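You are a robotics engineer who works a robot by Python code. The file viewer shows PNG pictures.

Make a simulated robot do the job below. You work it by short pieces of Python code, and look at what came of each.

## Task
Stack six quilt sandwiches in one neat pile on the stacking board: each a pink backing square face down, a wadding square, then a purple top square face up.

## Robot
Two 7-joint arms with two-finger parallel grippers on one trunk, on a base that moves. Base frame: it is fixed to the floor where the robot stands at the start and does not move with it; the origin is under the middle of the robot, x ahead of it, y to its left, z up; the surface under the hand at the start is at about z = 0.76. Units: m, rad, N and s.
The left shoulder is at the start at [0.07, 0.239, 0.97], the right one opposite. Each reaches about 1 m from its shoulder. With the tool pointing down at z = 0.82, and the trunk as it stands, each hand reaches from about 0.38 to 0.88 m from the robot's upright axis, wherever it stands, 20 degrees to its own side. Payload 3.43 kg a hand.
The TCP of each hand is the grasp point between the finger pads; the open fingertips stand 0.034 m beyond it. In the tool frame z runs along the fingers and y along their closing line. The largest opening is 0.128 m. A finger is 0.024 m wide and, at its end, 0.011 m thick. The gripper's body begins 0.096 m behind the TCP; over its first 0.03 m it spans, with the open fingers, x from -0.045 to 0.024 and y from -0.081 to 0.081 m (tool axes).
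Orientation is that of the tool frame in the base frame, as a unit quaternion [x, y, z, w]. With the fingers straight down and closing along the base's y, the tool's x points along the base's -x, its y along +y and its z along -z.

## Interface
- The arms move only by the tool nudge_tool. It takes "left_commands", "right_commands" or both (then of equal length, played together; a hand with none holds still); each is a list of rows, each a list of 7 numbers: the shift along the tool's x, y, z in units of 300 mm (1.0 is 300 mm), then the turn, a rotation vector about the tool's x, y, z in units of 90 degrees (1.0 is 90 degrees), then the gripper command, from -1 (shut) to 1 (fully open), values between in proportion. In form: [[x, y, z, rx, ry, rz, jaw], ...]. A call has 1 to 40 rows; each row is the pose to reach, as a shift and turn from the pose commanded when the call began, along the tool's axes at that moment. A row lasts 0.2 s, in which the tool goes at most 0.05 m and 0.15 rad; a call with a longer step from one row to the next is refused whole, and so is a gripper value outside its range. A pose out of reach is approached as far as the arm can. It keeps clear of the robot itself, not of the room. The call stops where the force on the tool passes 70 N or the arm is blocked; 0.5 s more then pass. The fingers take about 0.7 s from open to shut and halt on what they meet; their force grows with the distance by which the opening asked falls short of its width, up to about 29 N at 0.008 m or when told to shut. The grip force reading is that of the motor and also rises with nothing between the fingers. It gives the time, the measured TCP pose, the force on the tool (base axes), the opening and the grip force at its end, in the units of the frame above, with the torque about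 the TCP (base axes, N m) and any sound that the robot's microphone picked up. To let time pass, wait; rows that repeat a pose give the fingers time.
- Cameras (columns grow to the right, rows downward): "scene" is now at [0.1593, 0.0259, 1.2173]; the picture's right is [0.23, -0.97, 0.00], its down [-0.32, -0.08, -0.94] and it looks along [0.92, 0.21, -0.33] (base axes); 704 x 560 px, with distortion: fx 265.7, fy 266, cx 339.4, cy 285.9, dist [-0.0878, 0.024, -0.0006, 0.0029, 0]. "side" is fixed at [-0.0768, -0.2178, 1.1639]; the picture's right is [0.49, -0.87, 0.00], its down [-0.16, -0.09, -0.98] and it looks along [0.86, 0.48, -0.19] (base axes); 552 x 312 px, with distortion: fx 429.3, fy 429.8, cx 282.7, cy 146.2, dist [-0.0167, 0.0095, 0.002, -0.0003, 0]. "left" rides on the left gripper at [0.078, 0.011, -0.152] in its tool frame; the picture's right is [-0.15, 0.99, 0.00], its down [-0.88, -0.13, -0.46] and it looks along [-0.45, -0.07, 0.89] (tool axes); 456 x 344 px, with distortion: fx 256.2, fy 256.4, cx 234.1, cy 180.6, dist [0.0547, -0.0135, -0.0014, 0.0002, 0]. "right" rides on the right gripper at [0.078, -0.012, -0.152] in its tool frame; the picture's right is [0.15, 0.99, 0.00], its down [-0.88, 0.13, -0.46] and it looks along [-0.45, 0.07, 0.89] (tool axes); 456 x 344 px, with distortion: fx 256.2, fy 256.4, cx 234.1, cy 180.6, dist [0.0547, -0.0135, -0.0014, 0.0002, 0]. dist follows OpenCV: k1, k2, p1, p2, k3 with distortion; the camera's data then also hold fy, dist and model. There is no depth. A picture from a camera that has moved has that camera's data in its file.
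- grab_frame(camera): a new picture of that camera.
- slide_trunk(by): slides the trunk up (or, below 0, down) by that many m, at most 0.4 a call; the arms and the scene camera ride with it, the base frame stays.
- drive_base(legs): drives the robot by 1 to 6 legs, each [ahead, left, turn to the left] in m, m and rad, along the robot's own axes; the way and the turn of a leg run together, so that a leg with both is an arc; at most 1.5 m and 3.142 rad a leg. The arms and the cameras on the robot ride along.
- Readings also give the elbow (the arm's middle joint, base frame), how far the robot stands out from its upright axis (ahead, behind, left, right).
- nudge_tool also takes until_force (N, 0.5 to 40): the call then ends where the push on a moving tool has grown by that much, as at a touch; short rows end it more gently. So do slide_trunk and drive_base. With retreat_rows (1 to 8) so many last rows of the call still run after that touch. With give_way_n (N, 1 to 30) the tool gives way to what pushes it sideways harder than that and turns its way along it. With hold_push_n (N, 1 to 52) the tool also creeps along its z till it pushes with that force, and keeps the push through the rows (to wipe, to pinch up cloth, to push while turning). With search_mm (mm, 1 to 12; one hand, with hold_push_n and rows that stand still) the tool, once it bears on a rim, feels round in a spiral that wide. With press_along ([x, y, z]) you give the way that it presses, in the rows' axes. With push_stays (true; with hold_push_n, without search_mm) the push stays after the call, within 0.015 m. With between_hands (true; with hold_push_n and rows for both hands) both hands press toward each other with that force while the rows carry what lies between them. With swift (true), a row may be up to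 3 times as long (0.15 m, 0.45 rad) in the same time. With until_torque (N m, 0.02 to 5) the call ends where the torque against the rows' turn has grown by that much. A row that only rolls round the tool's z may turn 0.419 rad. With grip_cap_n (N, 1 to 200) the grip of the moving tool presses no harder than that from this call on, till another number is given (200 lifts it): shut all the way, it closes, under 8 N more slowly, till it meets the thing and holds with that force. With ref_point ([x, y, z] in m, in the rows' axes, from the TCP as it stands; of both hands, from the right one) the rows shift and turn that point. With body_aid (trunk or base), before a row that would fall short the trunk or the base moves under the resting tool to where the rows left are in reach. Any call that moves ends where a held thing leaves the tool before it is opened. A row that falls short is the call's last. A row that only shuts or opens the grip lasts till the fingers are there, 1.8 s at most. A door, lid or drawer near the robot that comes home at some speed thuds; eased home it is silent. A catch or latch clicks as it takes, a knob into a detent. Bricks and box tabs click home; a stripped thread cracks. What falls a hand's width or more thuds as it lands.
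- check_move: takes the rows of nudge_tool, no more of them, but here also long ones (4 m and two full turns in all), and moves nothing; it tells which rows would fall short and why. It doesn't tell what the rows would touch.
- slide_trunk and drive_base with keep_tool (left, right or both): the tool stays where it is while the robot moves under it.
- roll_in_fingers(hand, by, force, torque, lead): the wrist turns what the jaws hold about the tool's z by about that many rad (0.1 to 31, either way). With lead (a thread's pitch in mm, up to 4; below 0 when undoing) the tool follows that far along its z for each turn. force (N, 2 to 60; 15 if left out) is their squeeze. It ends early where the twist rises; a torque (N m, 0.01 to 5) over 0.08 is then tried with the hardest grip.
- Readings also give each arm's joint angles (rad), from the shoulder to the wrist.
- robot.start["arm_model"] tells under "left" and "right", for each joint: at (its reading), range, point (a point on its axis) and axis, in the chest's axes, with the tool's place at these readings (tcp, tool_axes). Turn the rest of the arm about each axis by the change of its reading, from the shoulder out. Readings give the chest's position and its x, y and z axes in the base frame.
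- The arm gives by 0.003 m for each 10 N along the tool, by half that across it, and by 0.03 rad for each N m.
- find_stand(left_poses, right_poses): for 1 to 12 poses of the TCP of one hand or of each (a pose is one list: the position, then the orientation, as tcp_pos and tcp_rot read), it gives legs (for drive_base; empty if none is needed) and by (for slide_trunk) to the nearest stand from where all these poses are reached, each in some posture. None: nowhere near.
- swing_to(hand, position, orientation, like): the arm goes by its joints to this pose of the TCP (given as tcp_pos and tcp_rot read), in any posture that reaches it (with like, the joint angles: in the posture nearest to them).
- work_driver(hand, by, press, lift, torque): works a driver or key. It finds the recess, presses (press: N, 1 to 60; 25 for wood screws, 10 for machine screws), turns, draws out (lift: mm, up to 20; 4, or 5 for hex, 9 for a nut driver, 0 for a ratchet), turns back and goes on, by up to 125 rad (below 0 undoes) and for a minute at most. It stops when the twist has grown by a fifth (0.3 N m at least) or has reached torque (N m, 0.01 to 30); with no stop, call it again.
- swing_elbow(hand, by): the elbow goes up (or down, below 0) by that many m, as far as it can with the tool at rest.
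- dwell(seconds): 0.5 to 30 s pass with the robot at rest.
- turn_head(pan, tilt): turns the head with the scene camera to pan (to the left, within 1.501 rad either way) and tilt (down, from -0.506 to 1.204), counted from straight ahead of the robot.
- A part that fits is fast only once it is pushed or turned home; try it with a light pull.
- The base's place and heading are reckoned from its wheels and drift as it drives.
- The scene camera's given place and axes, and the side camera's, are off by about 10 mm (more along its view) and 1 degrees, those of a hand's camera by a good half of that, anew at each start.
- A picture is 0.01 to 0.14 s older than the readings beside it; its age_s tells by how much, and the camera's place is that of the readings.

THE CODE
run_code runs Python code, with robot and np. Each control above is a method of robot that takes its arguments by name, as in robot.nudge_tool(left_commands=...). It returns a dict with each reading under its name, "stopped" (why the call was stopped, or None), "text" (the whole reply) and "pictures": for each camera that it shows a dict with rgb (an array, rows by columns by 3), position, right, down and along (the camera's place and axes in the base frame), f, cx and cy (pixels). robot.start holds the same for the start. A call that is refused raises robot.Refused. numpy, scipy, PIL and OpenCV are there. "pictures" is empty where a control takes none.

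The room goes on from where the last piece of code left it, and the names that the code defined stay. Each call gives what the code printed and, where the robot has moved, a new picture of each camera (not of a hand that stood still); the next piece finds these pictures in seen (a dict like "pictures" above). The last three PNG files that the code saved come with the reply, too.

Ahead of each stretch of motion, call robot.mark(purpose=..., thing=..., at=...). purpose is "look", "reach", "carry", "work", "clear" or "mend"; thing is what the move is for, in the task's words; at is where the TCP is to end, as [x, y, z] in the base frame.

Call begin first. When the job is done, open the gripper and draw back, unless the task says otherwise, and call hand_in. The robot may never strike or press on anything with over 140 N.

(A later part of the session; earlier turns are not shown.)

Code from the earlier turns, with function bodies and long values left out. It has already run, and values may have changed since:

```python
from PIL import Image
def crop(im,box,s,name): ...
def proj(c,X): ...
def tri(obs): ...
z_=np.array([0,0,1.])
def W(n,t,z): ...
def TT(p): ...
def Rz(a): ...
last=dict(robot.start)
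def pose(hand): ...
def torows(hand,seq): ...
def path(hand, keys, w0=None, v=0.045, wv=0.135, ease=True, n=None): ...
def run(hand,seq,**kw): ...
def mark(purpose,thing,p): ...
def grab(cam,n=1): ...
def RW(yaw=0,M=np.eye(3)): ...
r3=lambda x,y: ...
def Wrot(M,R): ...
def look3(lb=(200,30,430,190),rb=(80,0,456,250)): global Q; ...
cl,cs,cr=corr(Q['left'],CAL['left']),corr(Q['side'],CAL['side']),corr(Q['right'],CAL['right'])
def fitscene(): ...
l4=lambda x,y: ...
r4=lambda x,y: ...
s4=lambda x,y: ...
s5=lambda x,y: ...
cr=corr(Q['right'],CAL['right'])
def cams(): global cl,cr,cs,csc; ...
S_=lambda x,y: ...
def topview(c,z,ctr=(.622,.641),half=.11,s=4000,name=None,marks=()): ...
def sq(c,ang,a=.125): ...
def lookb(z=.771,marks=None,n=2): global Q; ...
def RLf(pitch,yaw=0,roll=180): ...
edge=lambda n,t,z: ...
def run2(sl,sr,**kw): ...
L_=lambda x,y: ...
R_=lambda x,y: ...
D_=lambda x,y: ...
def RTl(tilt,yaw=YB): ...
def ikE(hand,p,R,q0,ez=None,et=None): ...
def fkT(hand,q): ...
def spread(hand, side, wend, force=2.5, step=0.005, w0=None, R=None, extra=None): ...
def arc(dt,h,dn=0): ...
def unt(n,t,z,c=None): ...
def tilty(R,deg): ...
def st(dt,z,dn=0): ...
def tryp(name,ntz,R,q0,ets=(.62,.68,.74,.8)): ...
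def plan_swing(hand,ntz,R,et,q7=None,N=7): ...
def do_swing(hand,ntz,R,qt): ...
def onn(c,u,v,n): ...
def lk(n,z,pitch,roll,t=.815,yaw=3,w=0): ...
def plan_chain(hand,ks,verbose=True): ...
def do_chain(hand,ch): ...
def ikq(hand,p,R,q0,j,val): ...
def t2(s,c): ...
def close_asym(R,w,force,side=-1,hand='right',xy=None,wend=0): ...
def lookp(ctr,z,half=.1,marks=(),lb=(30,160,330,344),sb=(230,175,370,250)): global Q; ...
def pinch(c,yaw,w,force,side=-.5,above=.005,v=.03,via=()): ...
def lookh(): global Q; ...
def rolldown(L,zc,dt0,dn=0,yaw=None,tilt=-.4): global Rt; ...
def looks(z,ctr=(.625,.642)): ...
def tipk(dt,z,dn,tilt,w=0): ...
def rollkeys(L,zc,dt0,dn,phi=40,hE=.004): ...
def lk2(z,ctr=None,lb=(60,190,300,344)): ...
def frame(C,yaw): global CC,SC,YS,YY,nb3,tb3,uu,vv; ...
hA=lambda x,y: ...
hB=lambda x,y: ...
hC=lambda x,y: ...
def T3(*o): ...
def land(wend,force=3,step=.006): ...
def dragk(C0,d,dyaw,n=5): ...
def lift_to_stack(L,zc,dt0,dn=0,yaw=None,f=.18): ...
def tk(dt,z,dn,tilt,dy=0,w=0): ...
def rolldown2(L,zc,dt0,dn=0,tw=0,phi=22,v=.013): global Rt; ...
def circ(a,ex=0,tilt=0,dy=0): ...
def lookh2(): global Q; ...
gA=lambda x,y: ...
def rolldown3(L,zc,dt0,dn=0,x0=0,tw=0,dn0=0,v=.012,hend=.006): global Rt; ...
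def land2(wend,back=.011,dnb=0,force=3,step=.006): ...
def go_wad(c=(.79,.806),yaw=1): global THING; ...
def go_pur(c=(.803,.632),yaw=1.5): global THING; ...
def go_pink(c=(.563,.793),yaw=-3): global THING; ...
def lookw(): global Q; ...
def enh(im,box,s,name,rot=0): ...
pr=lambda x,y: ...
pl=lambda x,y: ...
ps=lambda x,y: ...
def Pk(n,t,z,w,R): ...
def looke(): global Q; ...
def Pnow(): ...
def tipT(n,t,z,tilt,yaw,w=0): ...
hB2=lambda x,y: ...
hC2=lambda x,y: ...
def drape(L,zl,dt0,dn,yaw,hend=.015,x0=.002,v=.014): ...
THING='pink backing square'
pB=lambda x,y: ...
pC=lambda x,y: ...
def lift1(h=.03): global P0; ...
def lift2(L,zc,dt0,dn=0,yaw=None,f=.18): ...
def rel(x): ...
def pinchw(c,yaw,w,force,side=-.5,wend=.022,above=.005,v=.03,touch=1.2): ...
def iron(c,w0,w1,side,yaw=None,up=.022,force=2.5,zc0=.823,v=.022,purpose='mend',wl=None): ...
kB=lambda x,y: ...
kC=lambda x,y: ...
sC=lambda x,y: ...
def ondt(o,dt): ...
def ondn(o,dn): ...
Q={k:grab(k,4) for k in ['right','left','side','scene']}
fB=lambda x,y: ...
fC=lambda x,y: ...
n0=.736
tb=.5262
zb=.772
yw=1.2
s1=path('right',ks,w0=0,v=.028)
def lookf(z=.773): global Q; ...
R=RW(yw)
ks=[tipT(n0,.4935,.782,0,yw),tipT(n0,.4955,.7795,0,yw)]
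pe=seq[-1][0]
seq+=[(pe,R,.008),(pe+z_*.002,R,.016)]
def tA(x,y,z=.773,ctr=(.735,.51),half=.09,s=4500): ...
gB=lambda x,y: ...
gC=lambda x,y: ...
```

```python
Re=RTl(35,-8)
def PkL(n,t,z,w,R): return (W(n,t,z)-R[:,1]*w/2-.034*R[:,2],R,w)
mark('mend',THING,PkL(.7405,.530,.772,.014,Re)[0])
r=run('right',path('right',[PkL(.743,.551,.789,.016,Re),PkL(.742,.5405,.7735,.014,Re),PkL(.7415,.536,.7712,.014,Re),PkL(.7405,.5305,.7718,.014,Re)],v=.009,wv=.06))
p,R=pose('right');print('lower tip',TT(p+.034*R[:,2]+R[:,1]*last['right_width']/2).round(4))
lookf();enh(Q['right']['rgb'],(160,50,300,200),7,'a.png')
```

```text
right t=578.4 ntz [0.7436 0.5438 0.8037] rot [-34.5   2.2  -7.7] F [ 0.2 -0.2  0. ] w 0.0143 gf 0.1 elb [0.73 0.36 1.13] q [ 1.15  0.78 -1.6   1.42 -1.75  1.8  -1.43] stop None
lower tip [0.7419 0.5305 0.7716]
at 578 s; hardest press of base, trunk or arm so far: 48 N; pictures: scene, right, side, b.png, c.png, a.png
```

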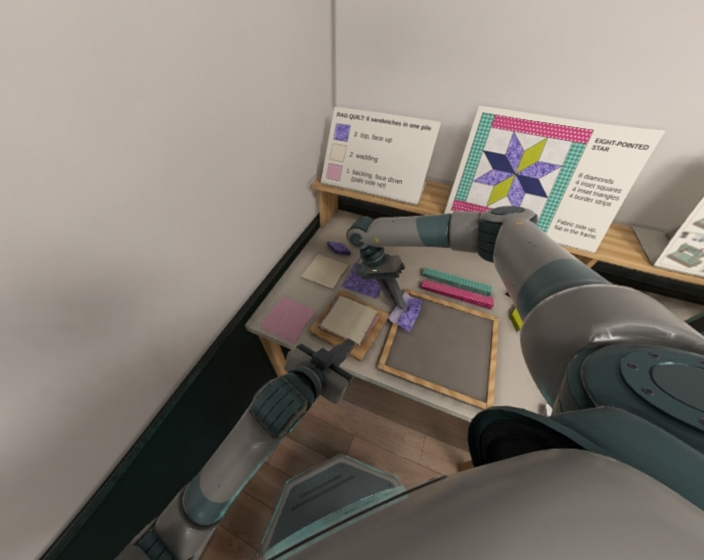

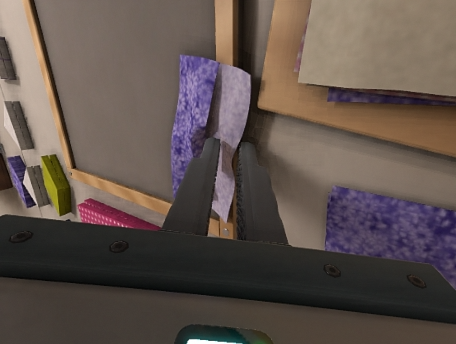

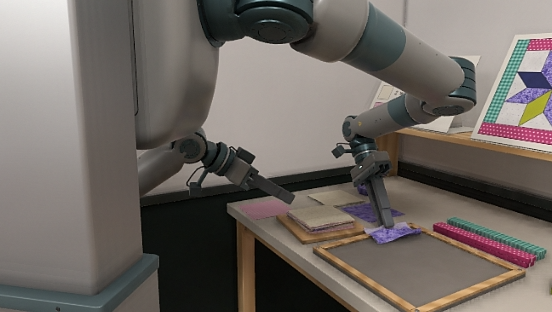

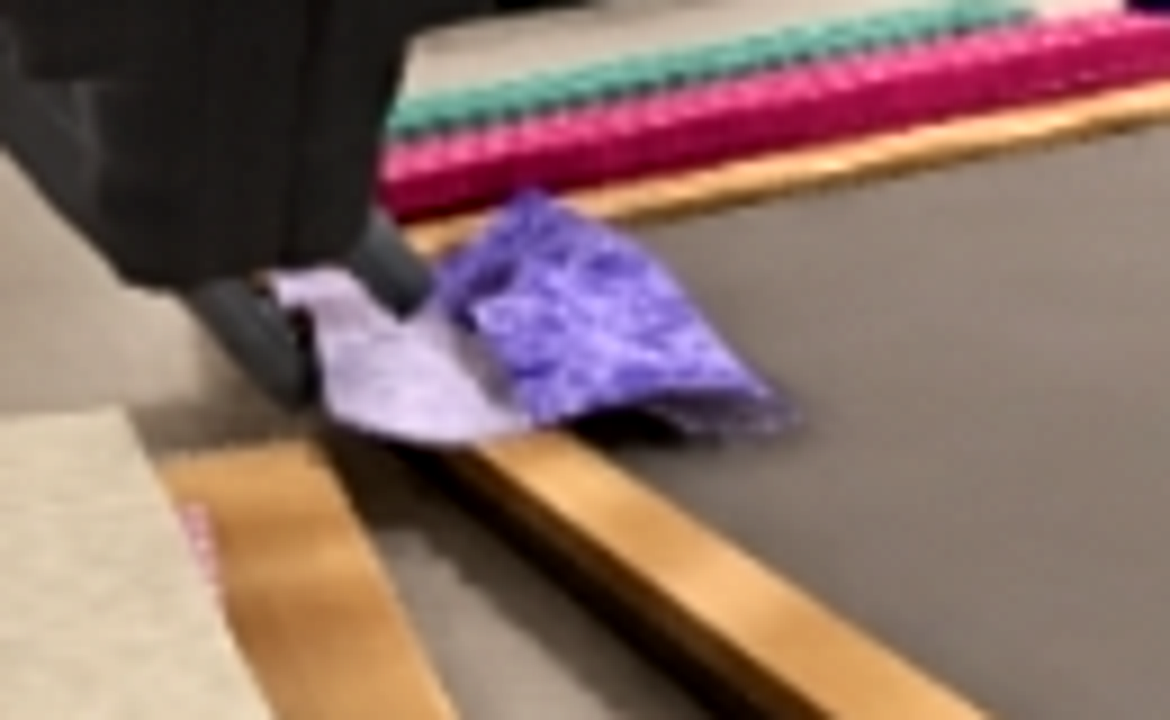

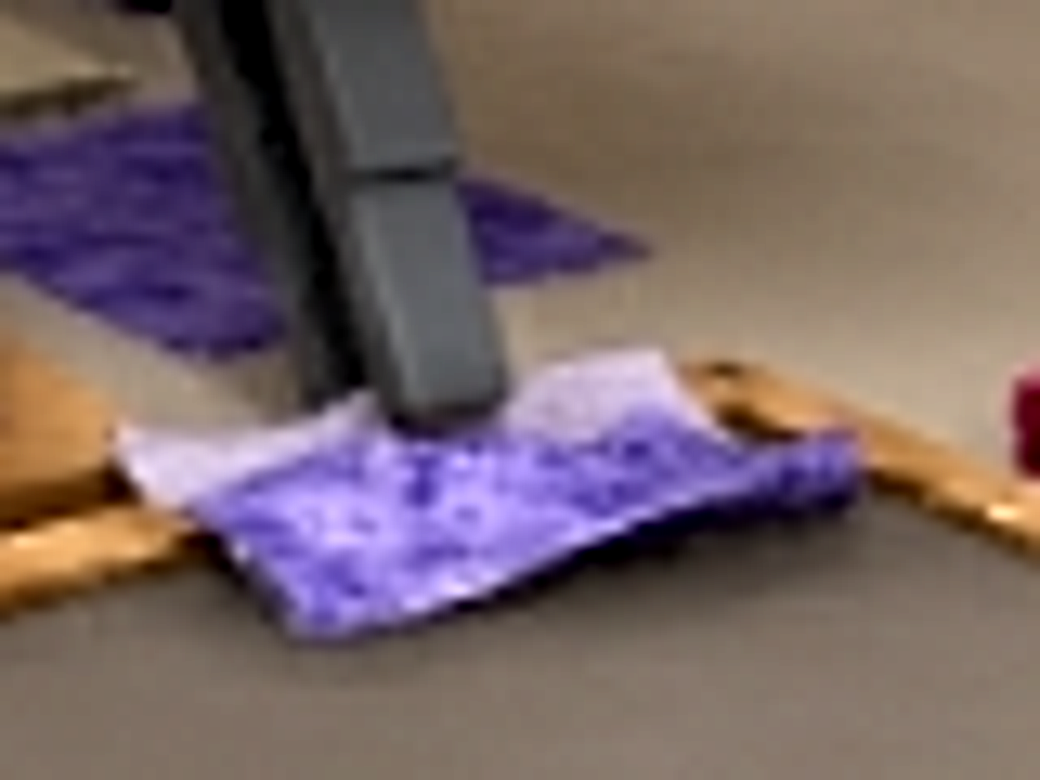

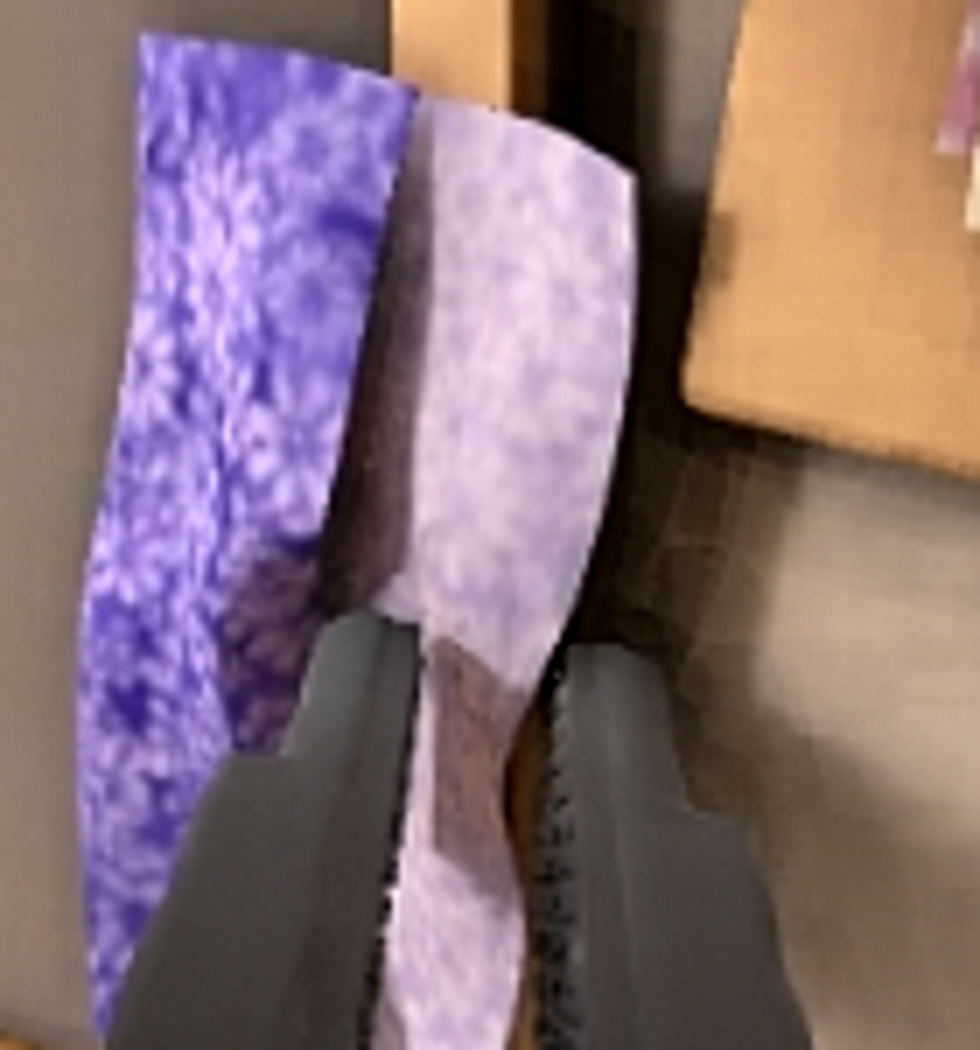

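```python
p,R=pose('right');pe=p+Re[:,2]*.001-Re[:,1]*.001
r=run('right',[(p,Re,.009),(pe,Re,.004),(pe,Re,0),(pe,Re,0)])
p,R=pose('right');T=TT(p+.034*R[:,2]);print('tip',T.round(4))
lookf();enh(Q['right']['rgb'],(160,50,300,200),7,'a.png')
```

```text
right t=579.5 ntz [0.7431 0.5442 0.8049] rot [-34.9   2.3  -7.6] F [0.2 2.7 1.3] w 0.002 gf 17.1 elb [0.73 0.36 1.13] q [ 1.16  0.77 -1.61  1.42 -1.75  1.81 -1.44] stop None
tip [0.7405 0.5249 0.777 ]
at 580 s; hardest press of base, trunk or arm so far: 48 N; pictures: scene, right, side, b.png, c.png, a.png
```

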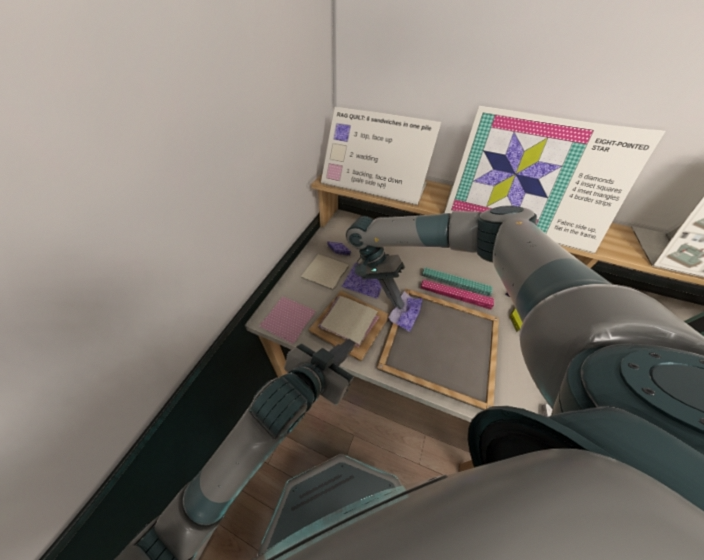

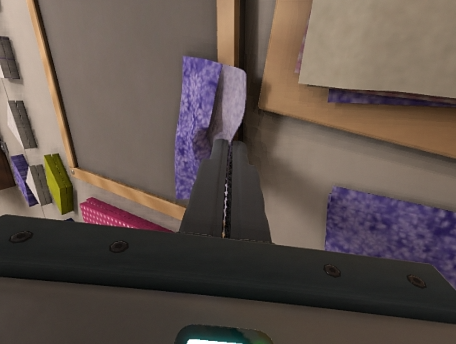

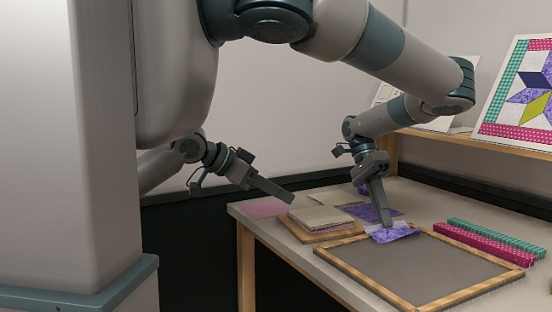

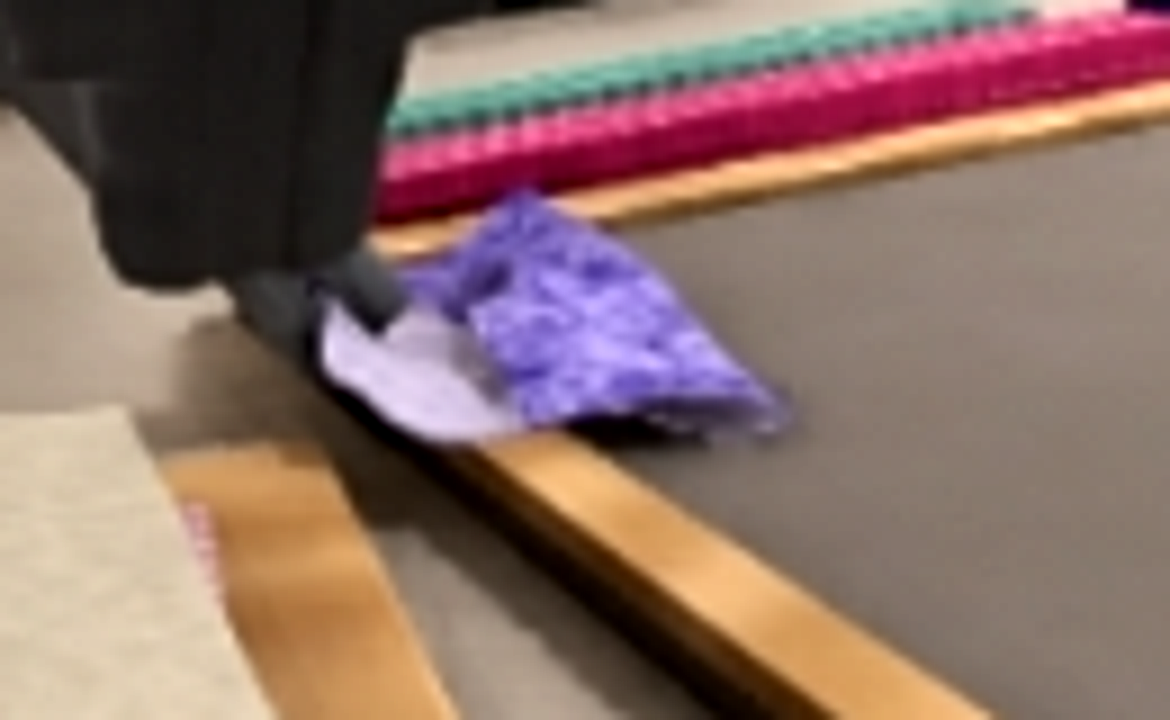

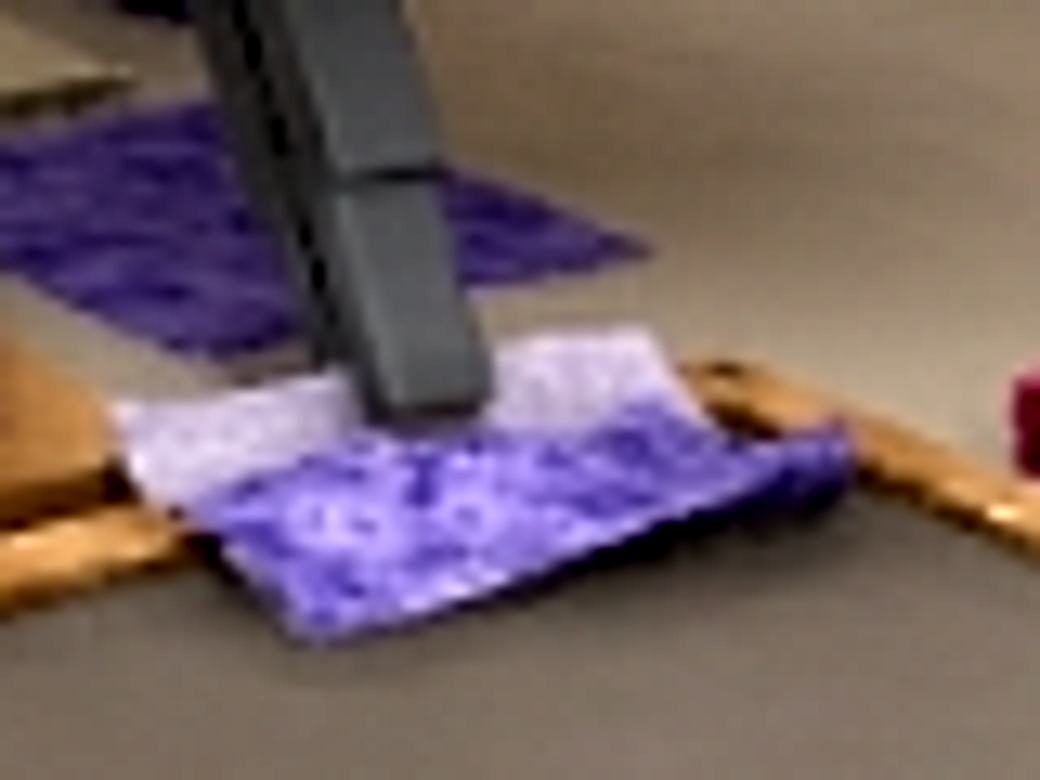

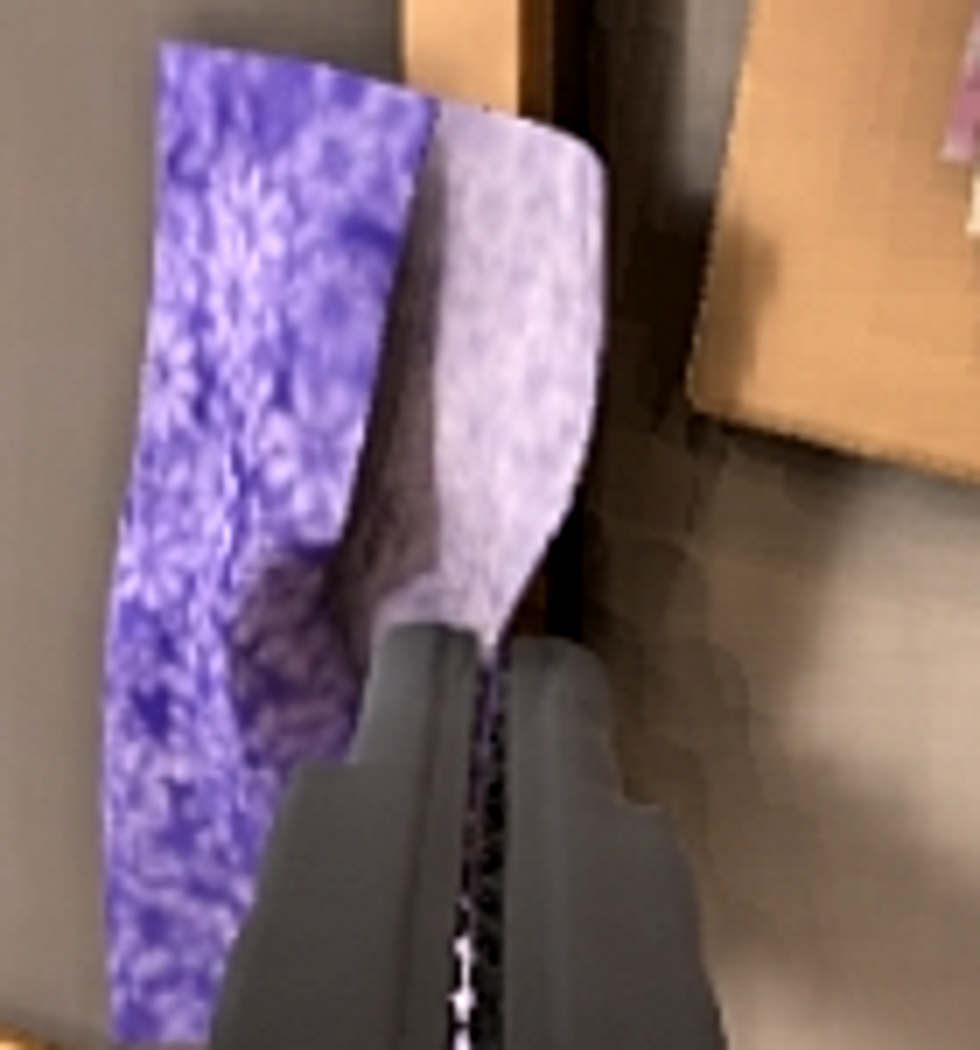

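```python
frame((.623,.648),-4.3)
q=CC+vv*.058
mark('carry',THING,st(-.055,.83,0))
ks=[tipT(.741,.524,.795,34,-8),tipT(.741,.512,.835,24,-7),tipT(.738,.505,.880,12,-6),tipT(.725,.535,.918,3,-5),tipT(.675,.63,.928,-6,YY),tipT(q[0],q[1],.923,-12,YY)]
r=run('right',path('right',ks,w0=0,v=.026,wv=.12))
def lookh3():
    global Q
    Q={k:grab(k,3) for k in ['right','left','side']};cams()
    crop(Q['right']['rgb'],(90,20,360,230),4,'a.png')
    Image.fromarray(Q['left']['rgb']).rotate(180).crop((20,90,300,344)).resize((1120,1016),Image.LANCZOS).save('b.png');crop(Q['side']['rgb'],(260,140,380,250),8,'c.png')
iB=lambda x,y:(cl,455-(20+x/4-.5),343-(90+y/4-.5));iC=lambda x,y:(cs,260+x/8-.5,140+y/8-.5)
lookh3()
```

```text
right t=583.1 ntz [0.628  0.6978 0.9548] rot [11.7 -0.4 -4.7] F [0.1 0.4 0.3] w 0.002 gf 17.1 elb [0.74 0.33 1.18] q [ 1.25  0.87 -1.37  2.06 -1.88  1.45 -1.02] stop None
at 584 s; hardest press of base, trunk or arm so far: 48 N; pictures: scene, right, side, a.png, b.png, c.png
```

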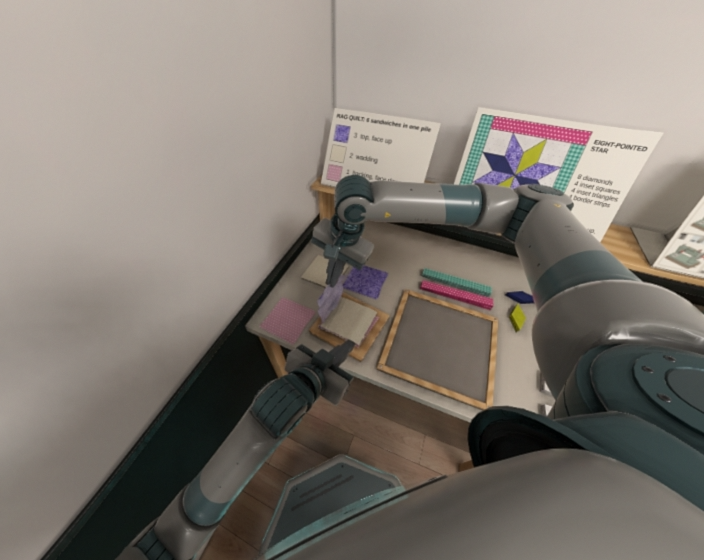

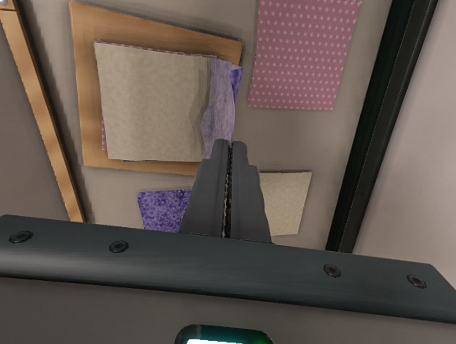

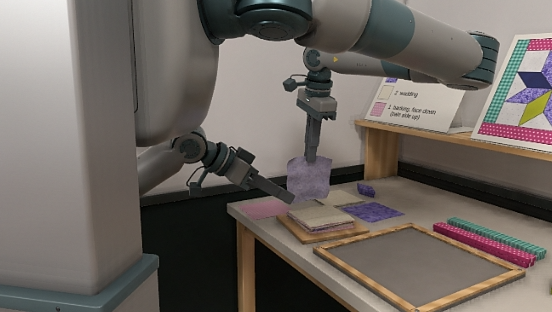

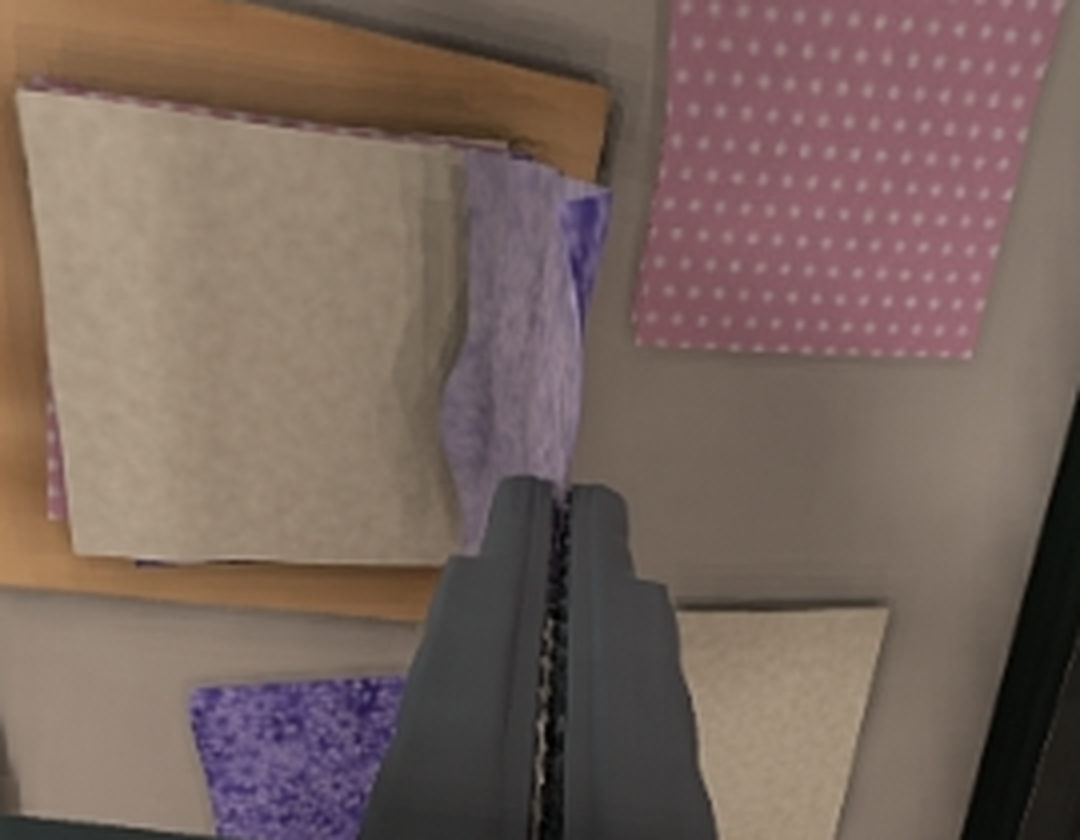

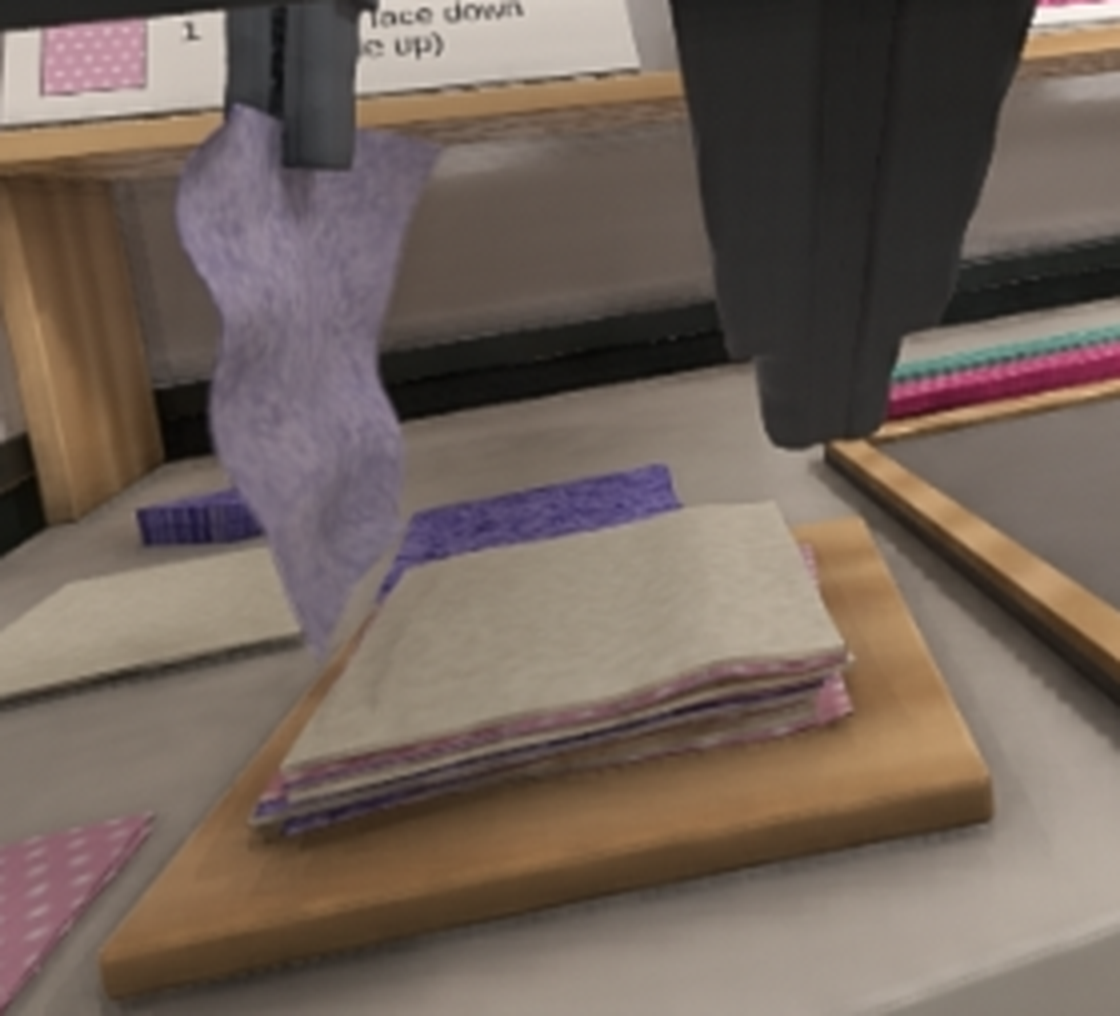

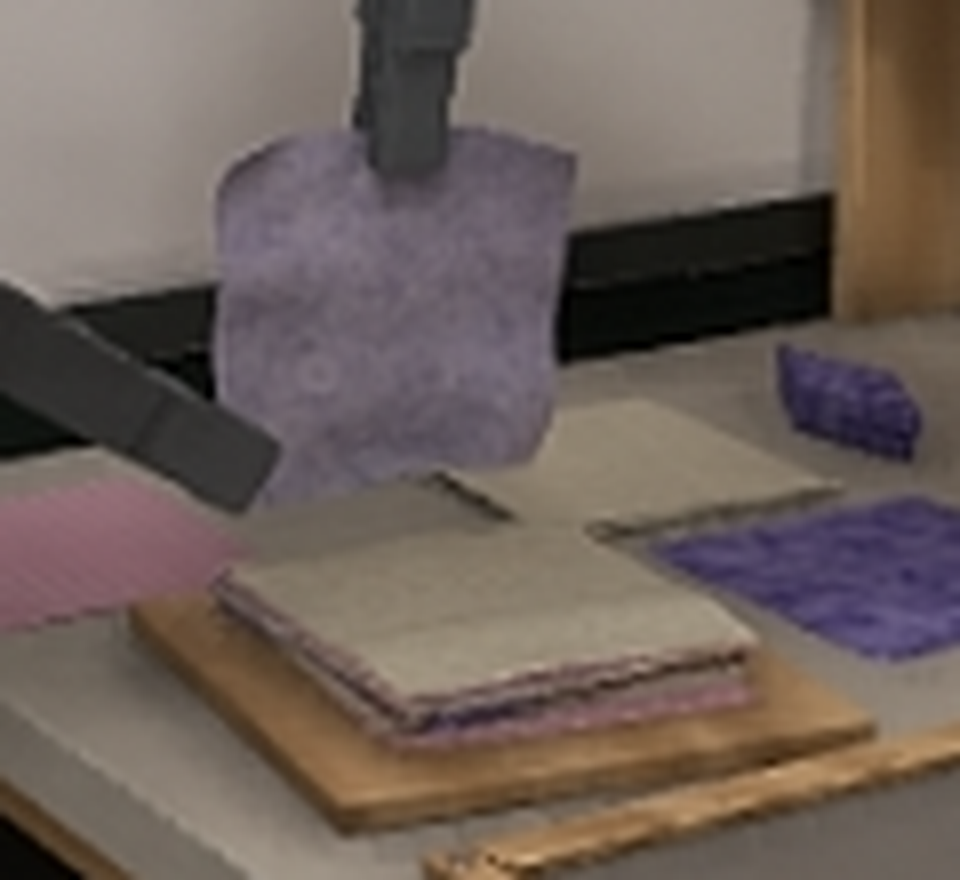

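```python
p,R=pose('right');print('tip',rel(TT(p+.034*R[:,2])))
print('near',rel(T3(hA(465,150),iB(320,662))))
print('mid',rel(T3(hA(442,420),iC(420,474))), rel(T3(hA(442,420),iB(402,520))))
for n_ in (.675,.68,.685,.69,.695):
    X=onn(cs,*iC(535,458)[1:],n_);u,v=proj(cl,W(*X))[0];print(rel(X),((455-u+.5-20)*4).round(),((343-v+.5-90)*4).round())
print('top corners',rel(T3(iB(441,148),iC(578,155))),rel(T3(iB(237,103),hA(558,203),iC(222,180))))
```

```text
tip (np.float64(0.0013), np.float64(0.057), np.float64(0.9215))
[0.5634 0.6993 0.812 ] [0.0002, 0.0002]
near (np.float64(-0.0632), np.float64(0.0467), np.float64(0.812))
[0.6306 0.6921 0.8166] [0.0006, 0.0006]
[0.6293 0.6918 0.8227] [0.0005, 0.0005]
mid (np.float64(0.0043), np.float64(0.0445), np.float64(0.8166)) (np.float64(0.003), np.float64(0.0441), np.float64(0.8227))
(np.float64(0.0486), np.float64(0.047), np.float64(0.8146)) 435.0 504.0
(np.float64(0.0531), np.float64(0.0546), np.float64(0.8117)) 415.0 513.0
(np.float64(0.0575), np.float64(0.0623), np.float64(0.8089)) 395.0 522.0
(np.float64(0.0619), np.float64(0.07), np.float64(0.806)) 376.0 531.0
(np.float64(0.0664), np.float64(0.0777), np.float64(0.8032)) 357.0 539.0
[0.6765 0.6696 0.9249] [0.0024, 0.0024]
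[0.5634 0.698  0.9278] [0.0047, 0.0037, 0.0047]
top corners (np.float64(0.0517), np.float64(0.0256), np.float64(0.9249)) (np.float64(-0.0632), np.float64(0.0453), np.float64(0.9278))
at 584 s; hardest press of base, trunk or arm so far: 48 N; pictures: none, as the robot has not moved
```

```python
zl=.7915;d0=.057
def dkeys(kk,dn):
    out=[]
    for x,h,ti,tw in kk:
        q=CC+vv*(d0-x)+uu*dn;out.append(tipT(q[0],q[1],zl+h,ti,YY+tw))
    return out
kk=[(-.0075,.118,-12,-4),(-.005,.105,-13,-4),(.016,.103,-17,-3),(.044,.096,-24,-1.5),(.072,.080,-32,0)]
r=run('right',path('right',dkeys(kk,.004),w0=0,v=.014,wv=.1))
lookh3();topview(cr,.792,ctr=(CC[0],CC[1]),half=.1,name='a.png',marks=[sq(CC,YY,.123)]);
```

```text
right t=586.4 ntz [0.6239 0.6152 0.9   ] rot [32.  -1.3 -4. ] F [0.7 0.3 0.4] w 0.002 gf 16.8 elb [0.72 0.17 1.16] q [ 0.93  1.22 -1.36  2.32 -2.32  0.95 -0.96] stop None
at 587 s; hardest press of base, trunk or arm so far: 48 N; pictures: scene, right, side, b.png, c.png, a.png
```

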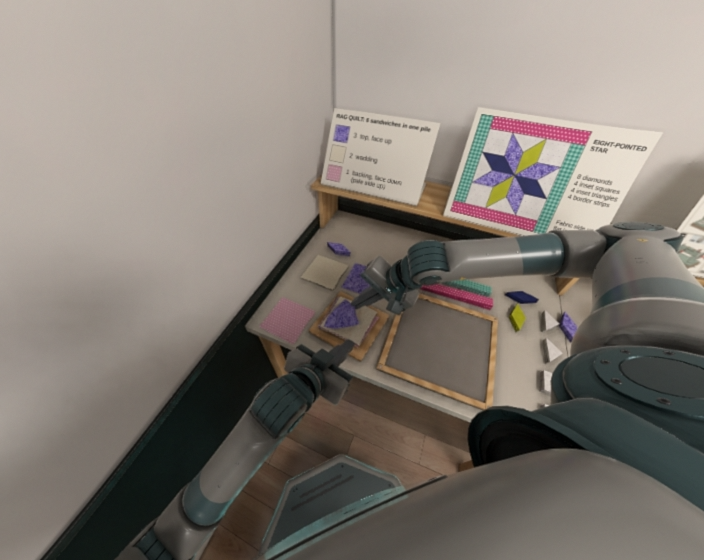

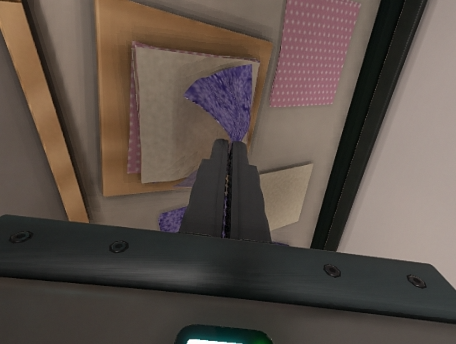

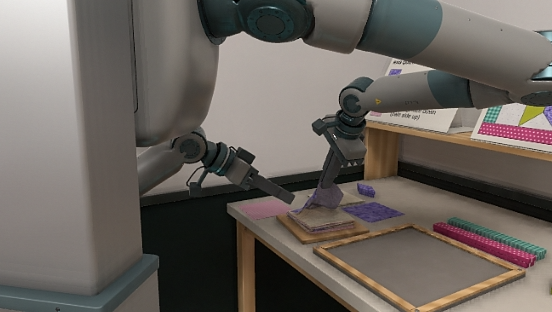

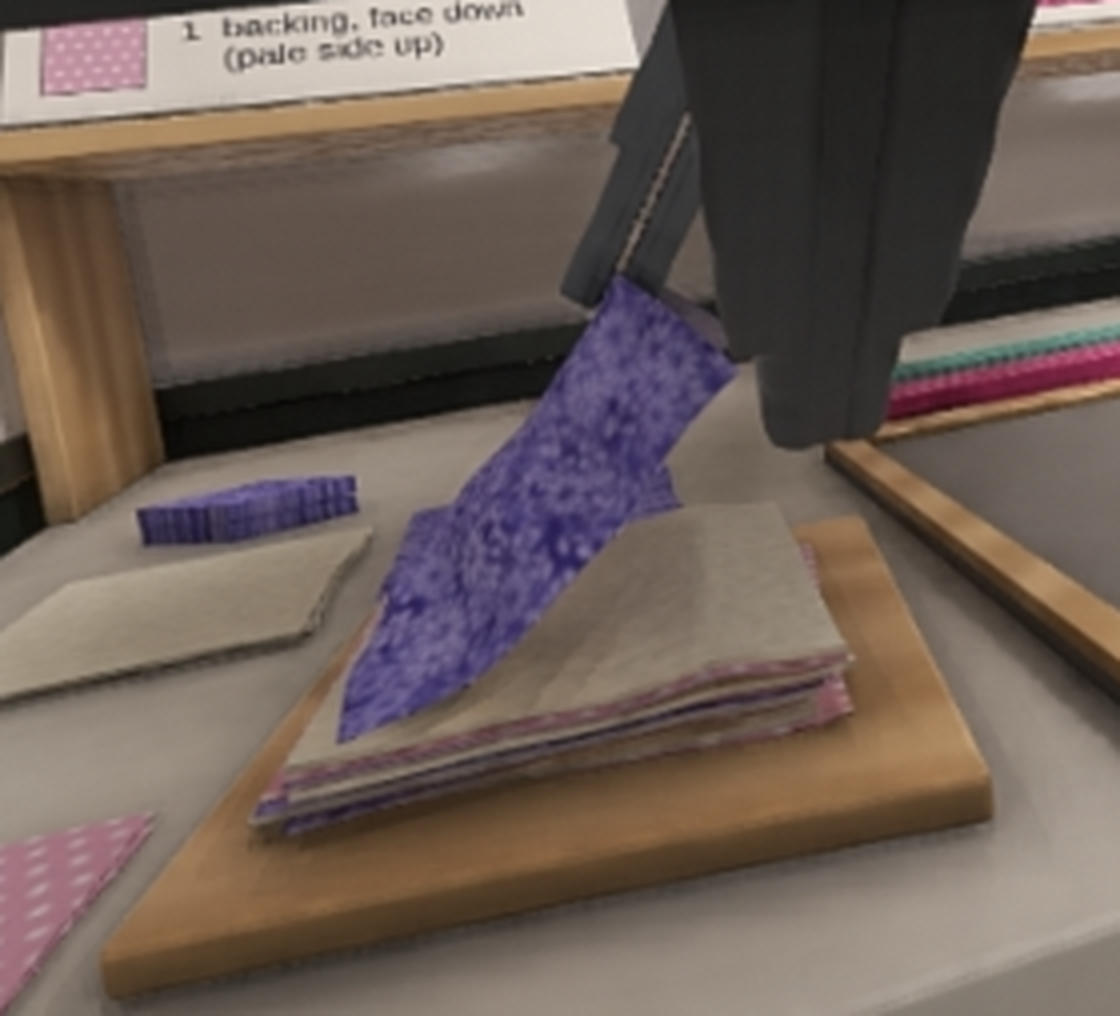

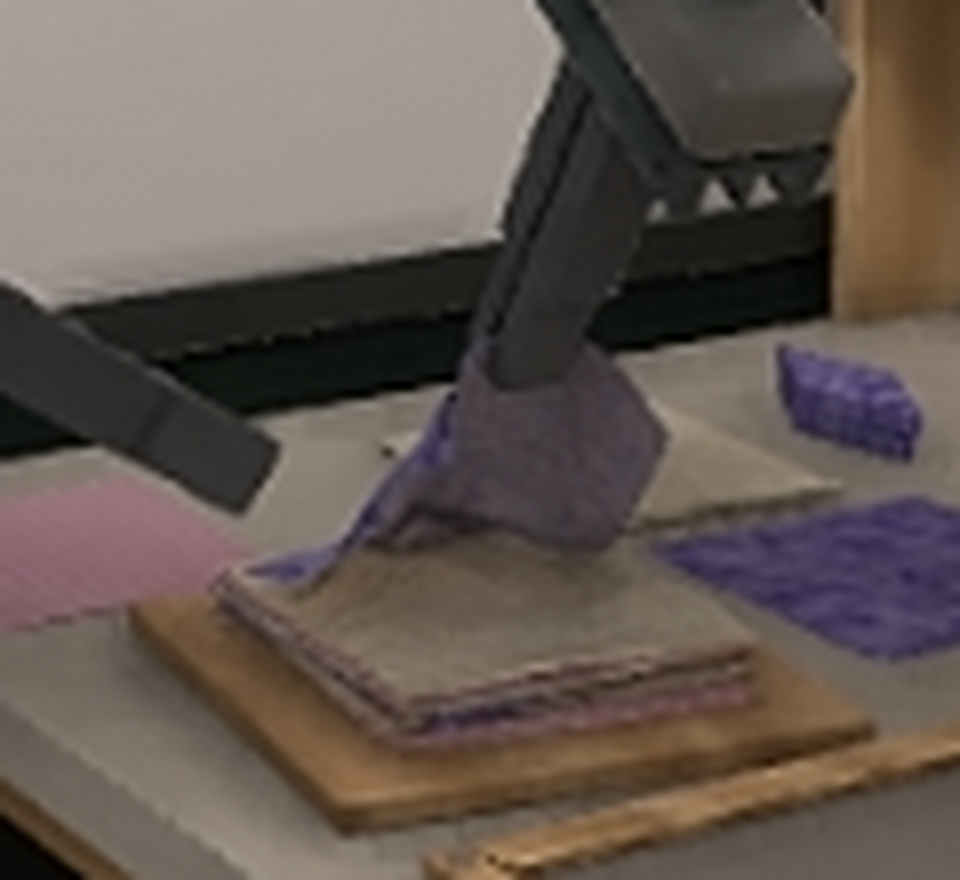

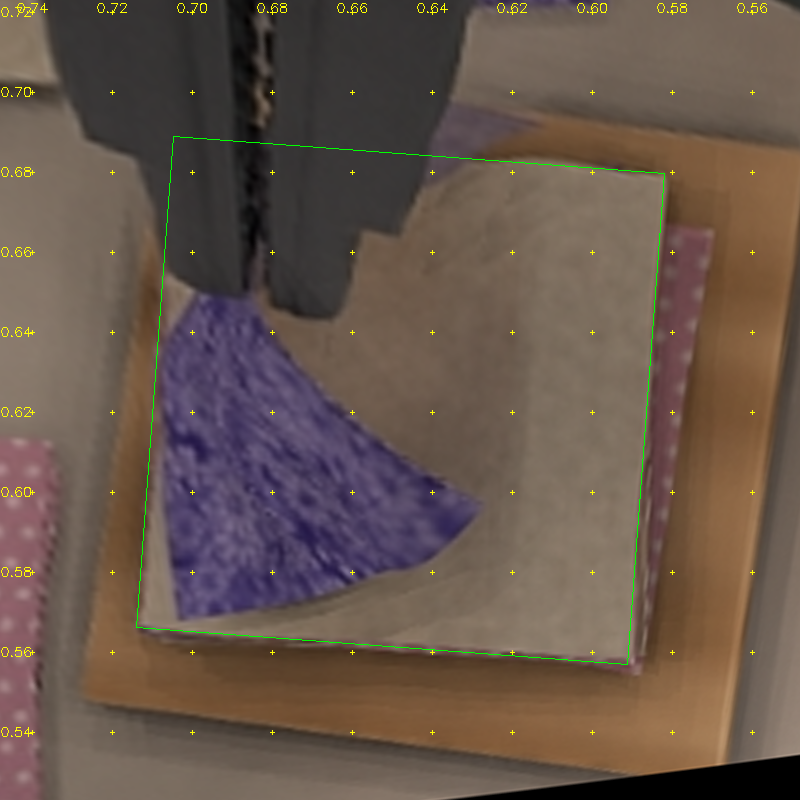

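```python
kk=[(.095,.057,-39,0),(.109,.034,-44,0),(.1135,.017,-45,0)]
seq=path('right',dkeys(kk,.003),w0=0,v=.014,wv=.1);c=robot.check_move(right_commands=torows('right',seq))['text'];print(c[:100])
r=run('right',seq)
lk2(.793,lb=(60,170,300,344))
```

```text
every row is in reach
right t=588.9 ntz [0.6192 0.5692 0.8336] rot [44.6 -1.6 -4.2] F [ 0.7  0.3 -0.1] w 0.002 gf 17.1 elb [0.69 0.11 1.15] q [ 0.5   1.32 -1.26  2.26 -2.86  0.53 -0.73] stop None
at 589 s; hardest press of base, trunk or arm so far: 48 N; pictures: scene, right, side, a.png, b.png, c.png
```

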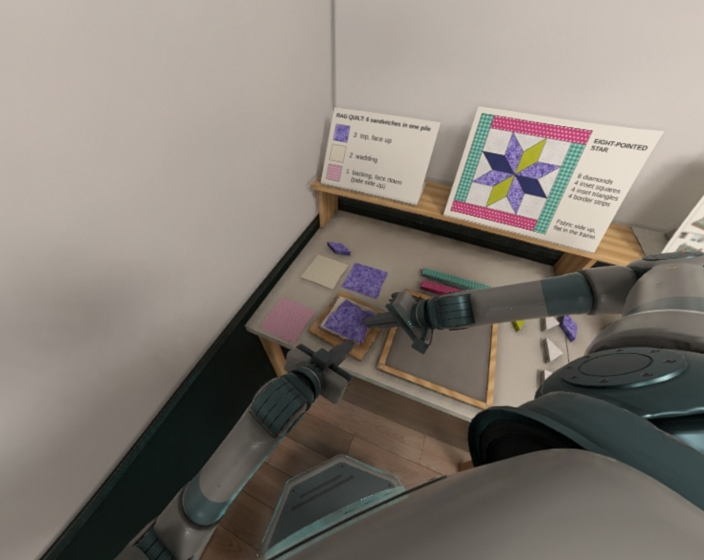

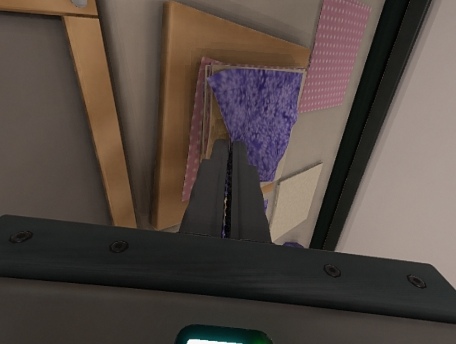

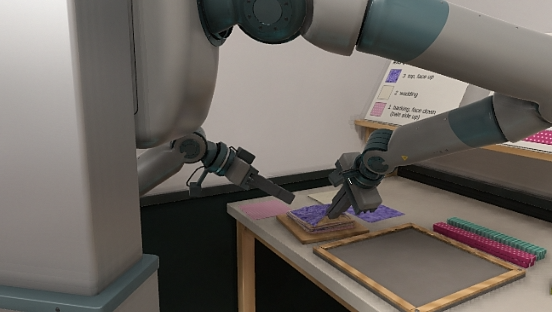

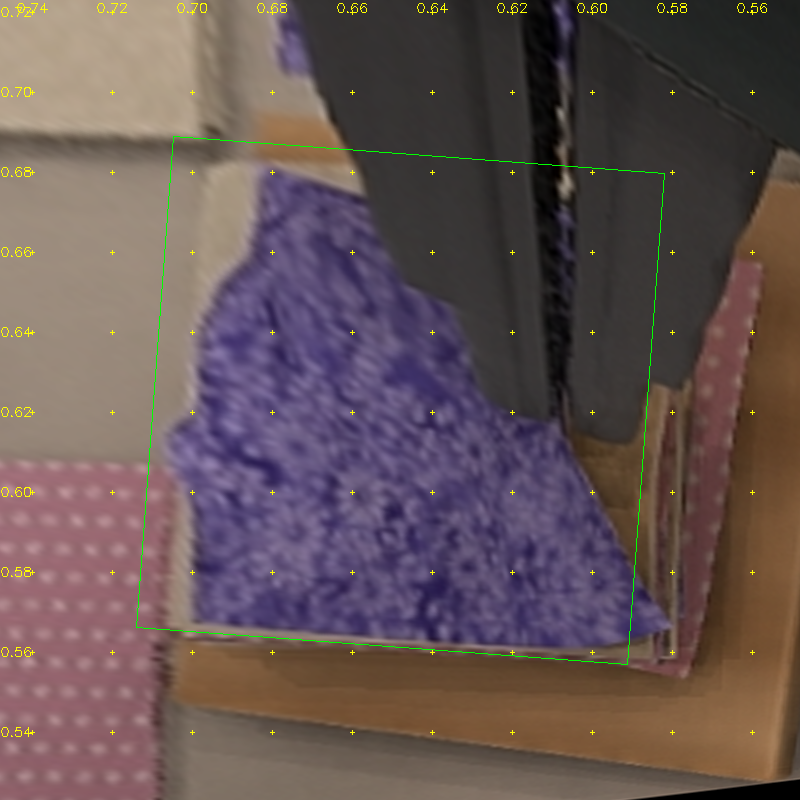

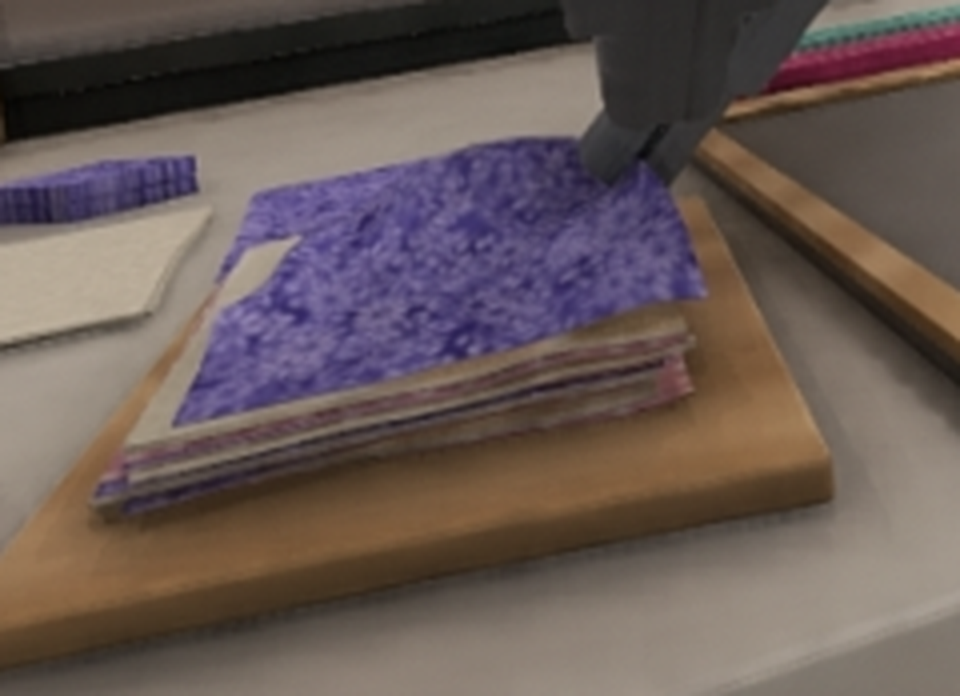

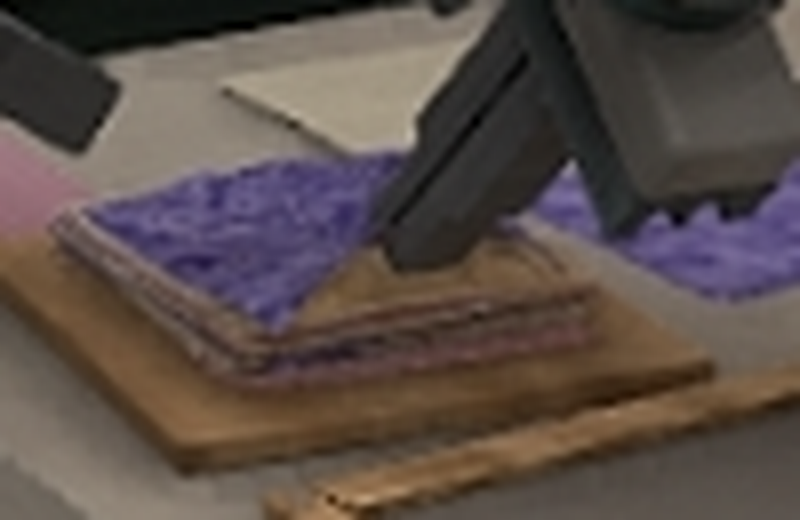

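```python
p,R=pose('right');R=RTl(-45,YY);y=R[:,1];p1=p-z_*.003+W(*vv)*.001
mark('clear',THING,p1-W(*vv)*.02+z_*.05)
r=run('right',[(p1,R,0),(p1+y*.003,R,.006),(p1+y*.005-W(*vv)*.004,R,.012),(p1+y*.005-W(*vv)*.012,R,.012),(p1+y*.005-W(*vv)*.021,R,.012)])
r=run('right',path('right',[tipT(.619,.565,.835,-36,YY,.02),tipT(.615,.60,.862,-18,-4,.032),tipT(.612,.655,.856,0,-4,.042)],v=.034))
lk2(.793,lb=(60,170,300,344))
```

```text
right t=590.8 ntz [0.6194 0.5507 0.8336] rot [45.2 -1.6 -4.1] F [-0.4 -0.1  0.3] w 0.0119 gf 0.0 elb [0.67 0.09 1.15] q [ 0.27  1.34 -1.04  2.26 -2.85  0.5  -0.79] stop None
right t=593.1 ntz [0.6096 0.6553 0.8881] rot [ 0.1 -0.2 -3.7] F [-0.1  0.   0.1] w 0.0419 gf 0.0 elb [0.71 0.34 1.09] q [ 0.96  0.8  -1.16  2.03 -1.97  1.71 -1.08] stop None
at 593 s; hardest press of base, trunk or arm so far: 48 N; pictures: scene, right, side, a.png, b.png, c.png
```

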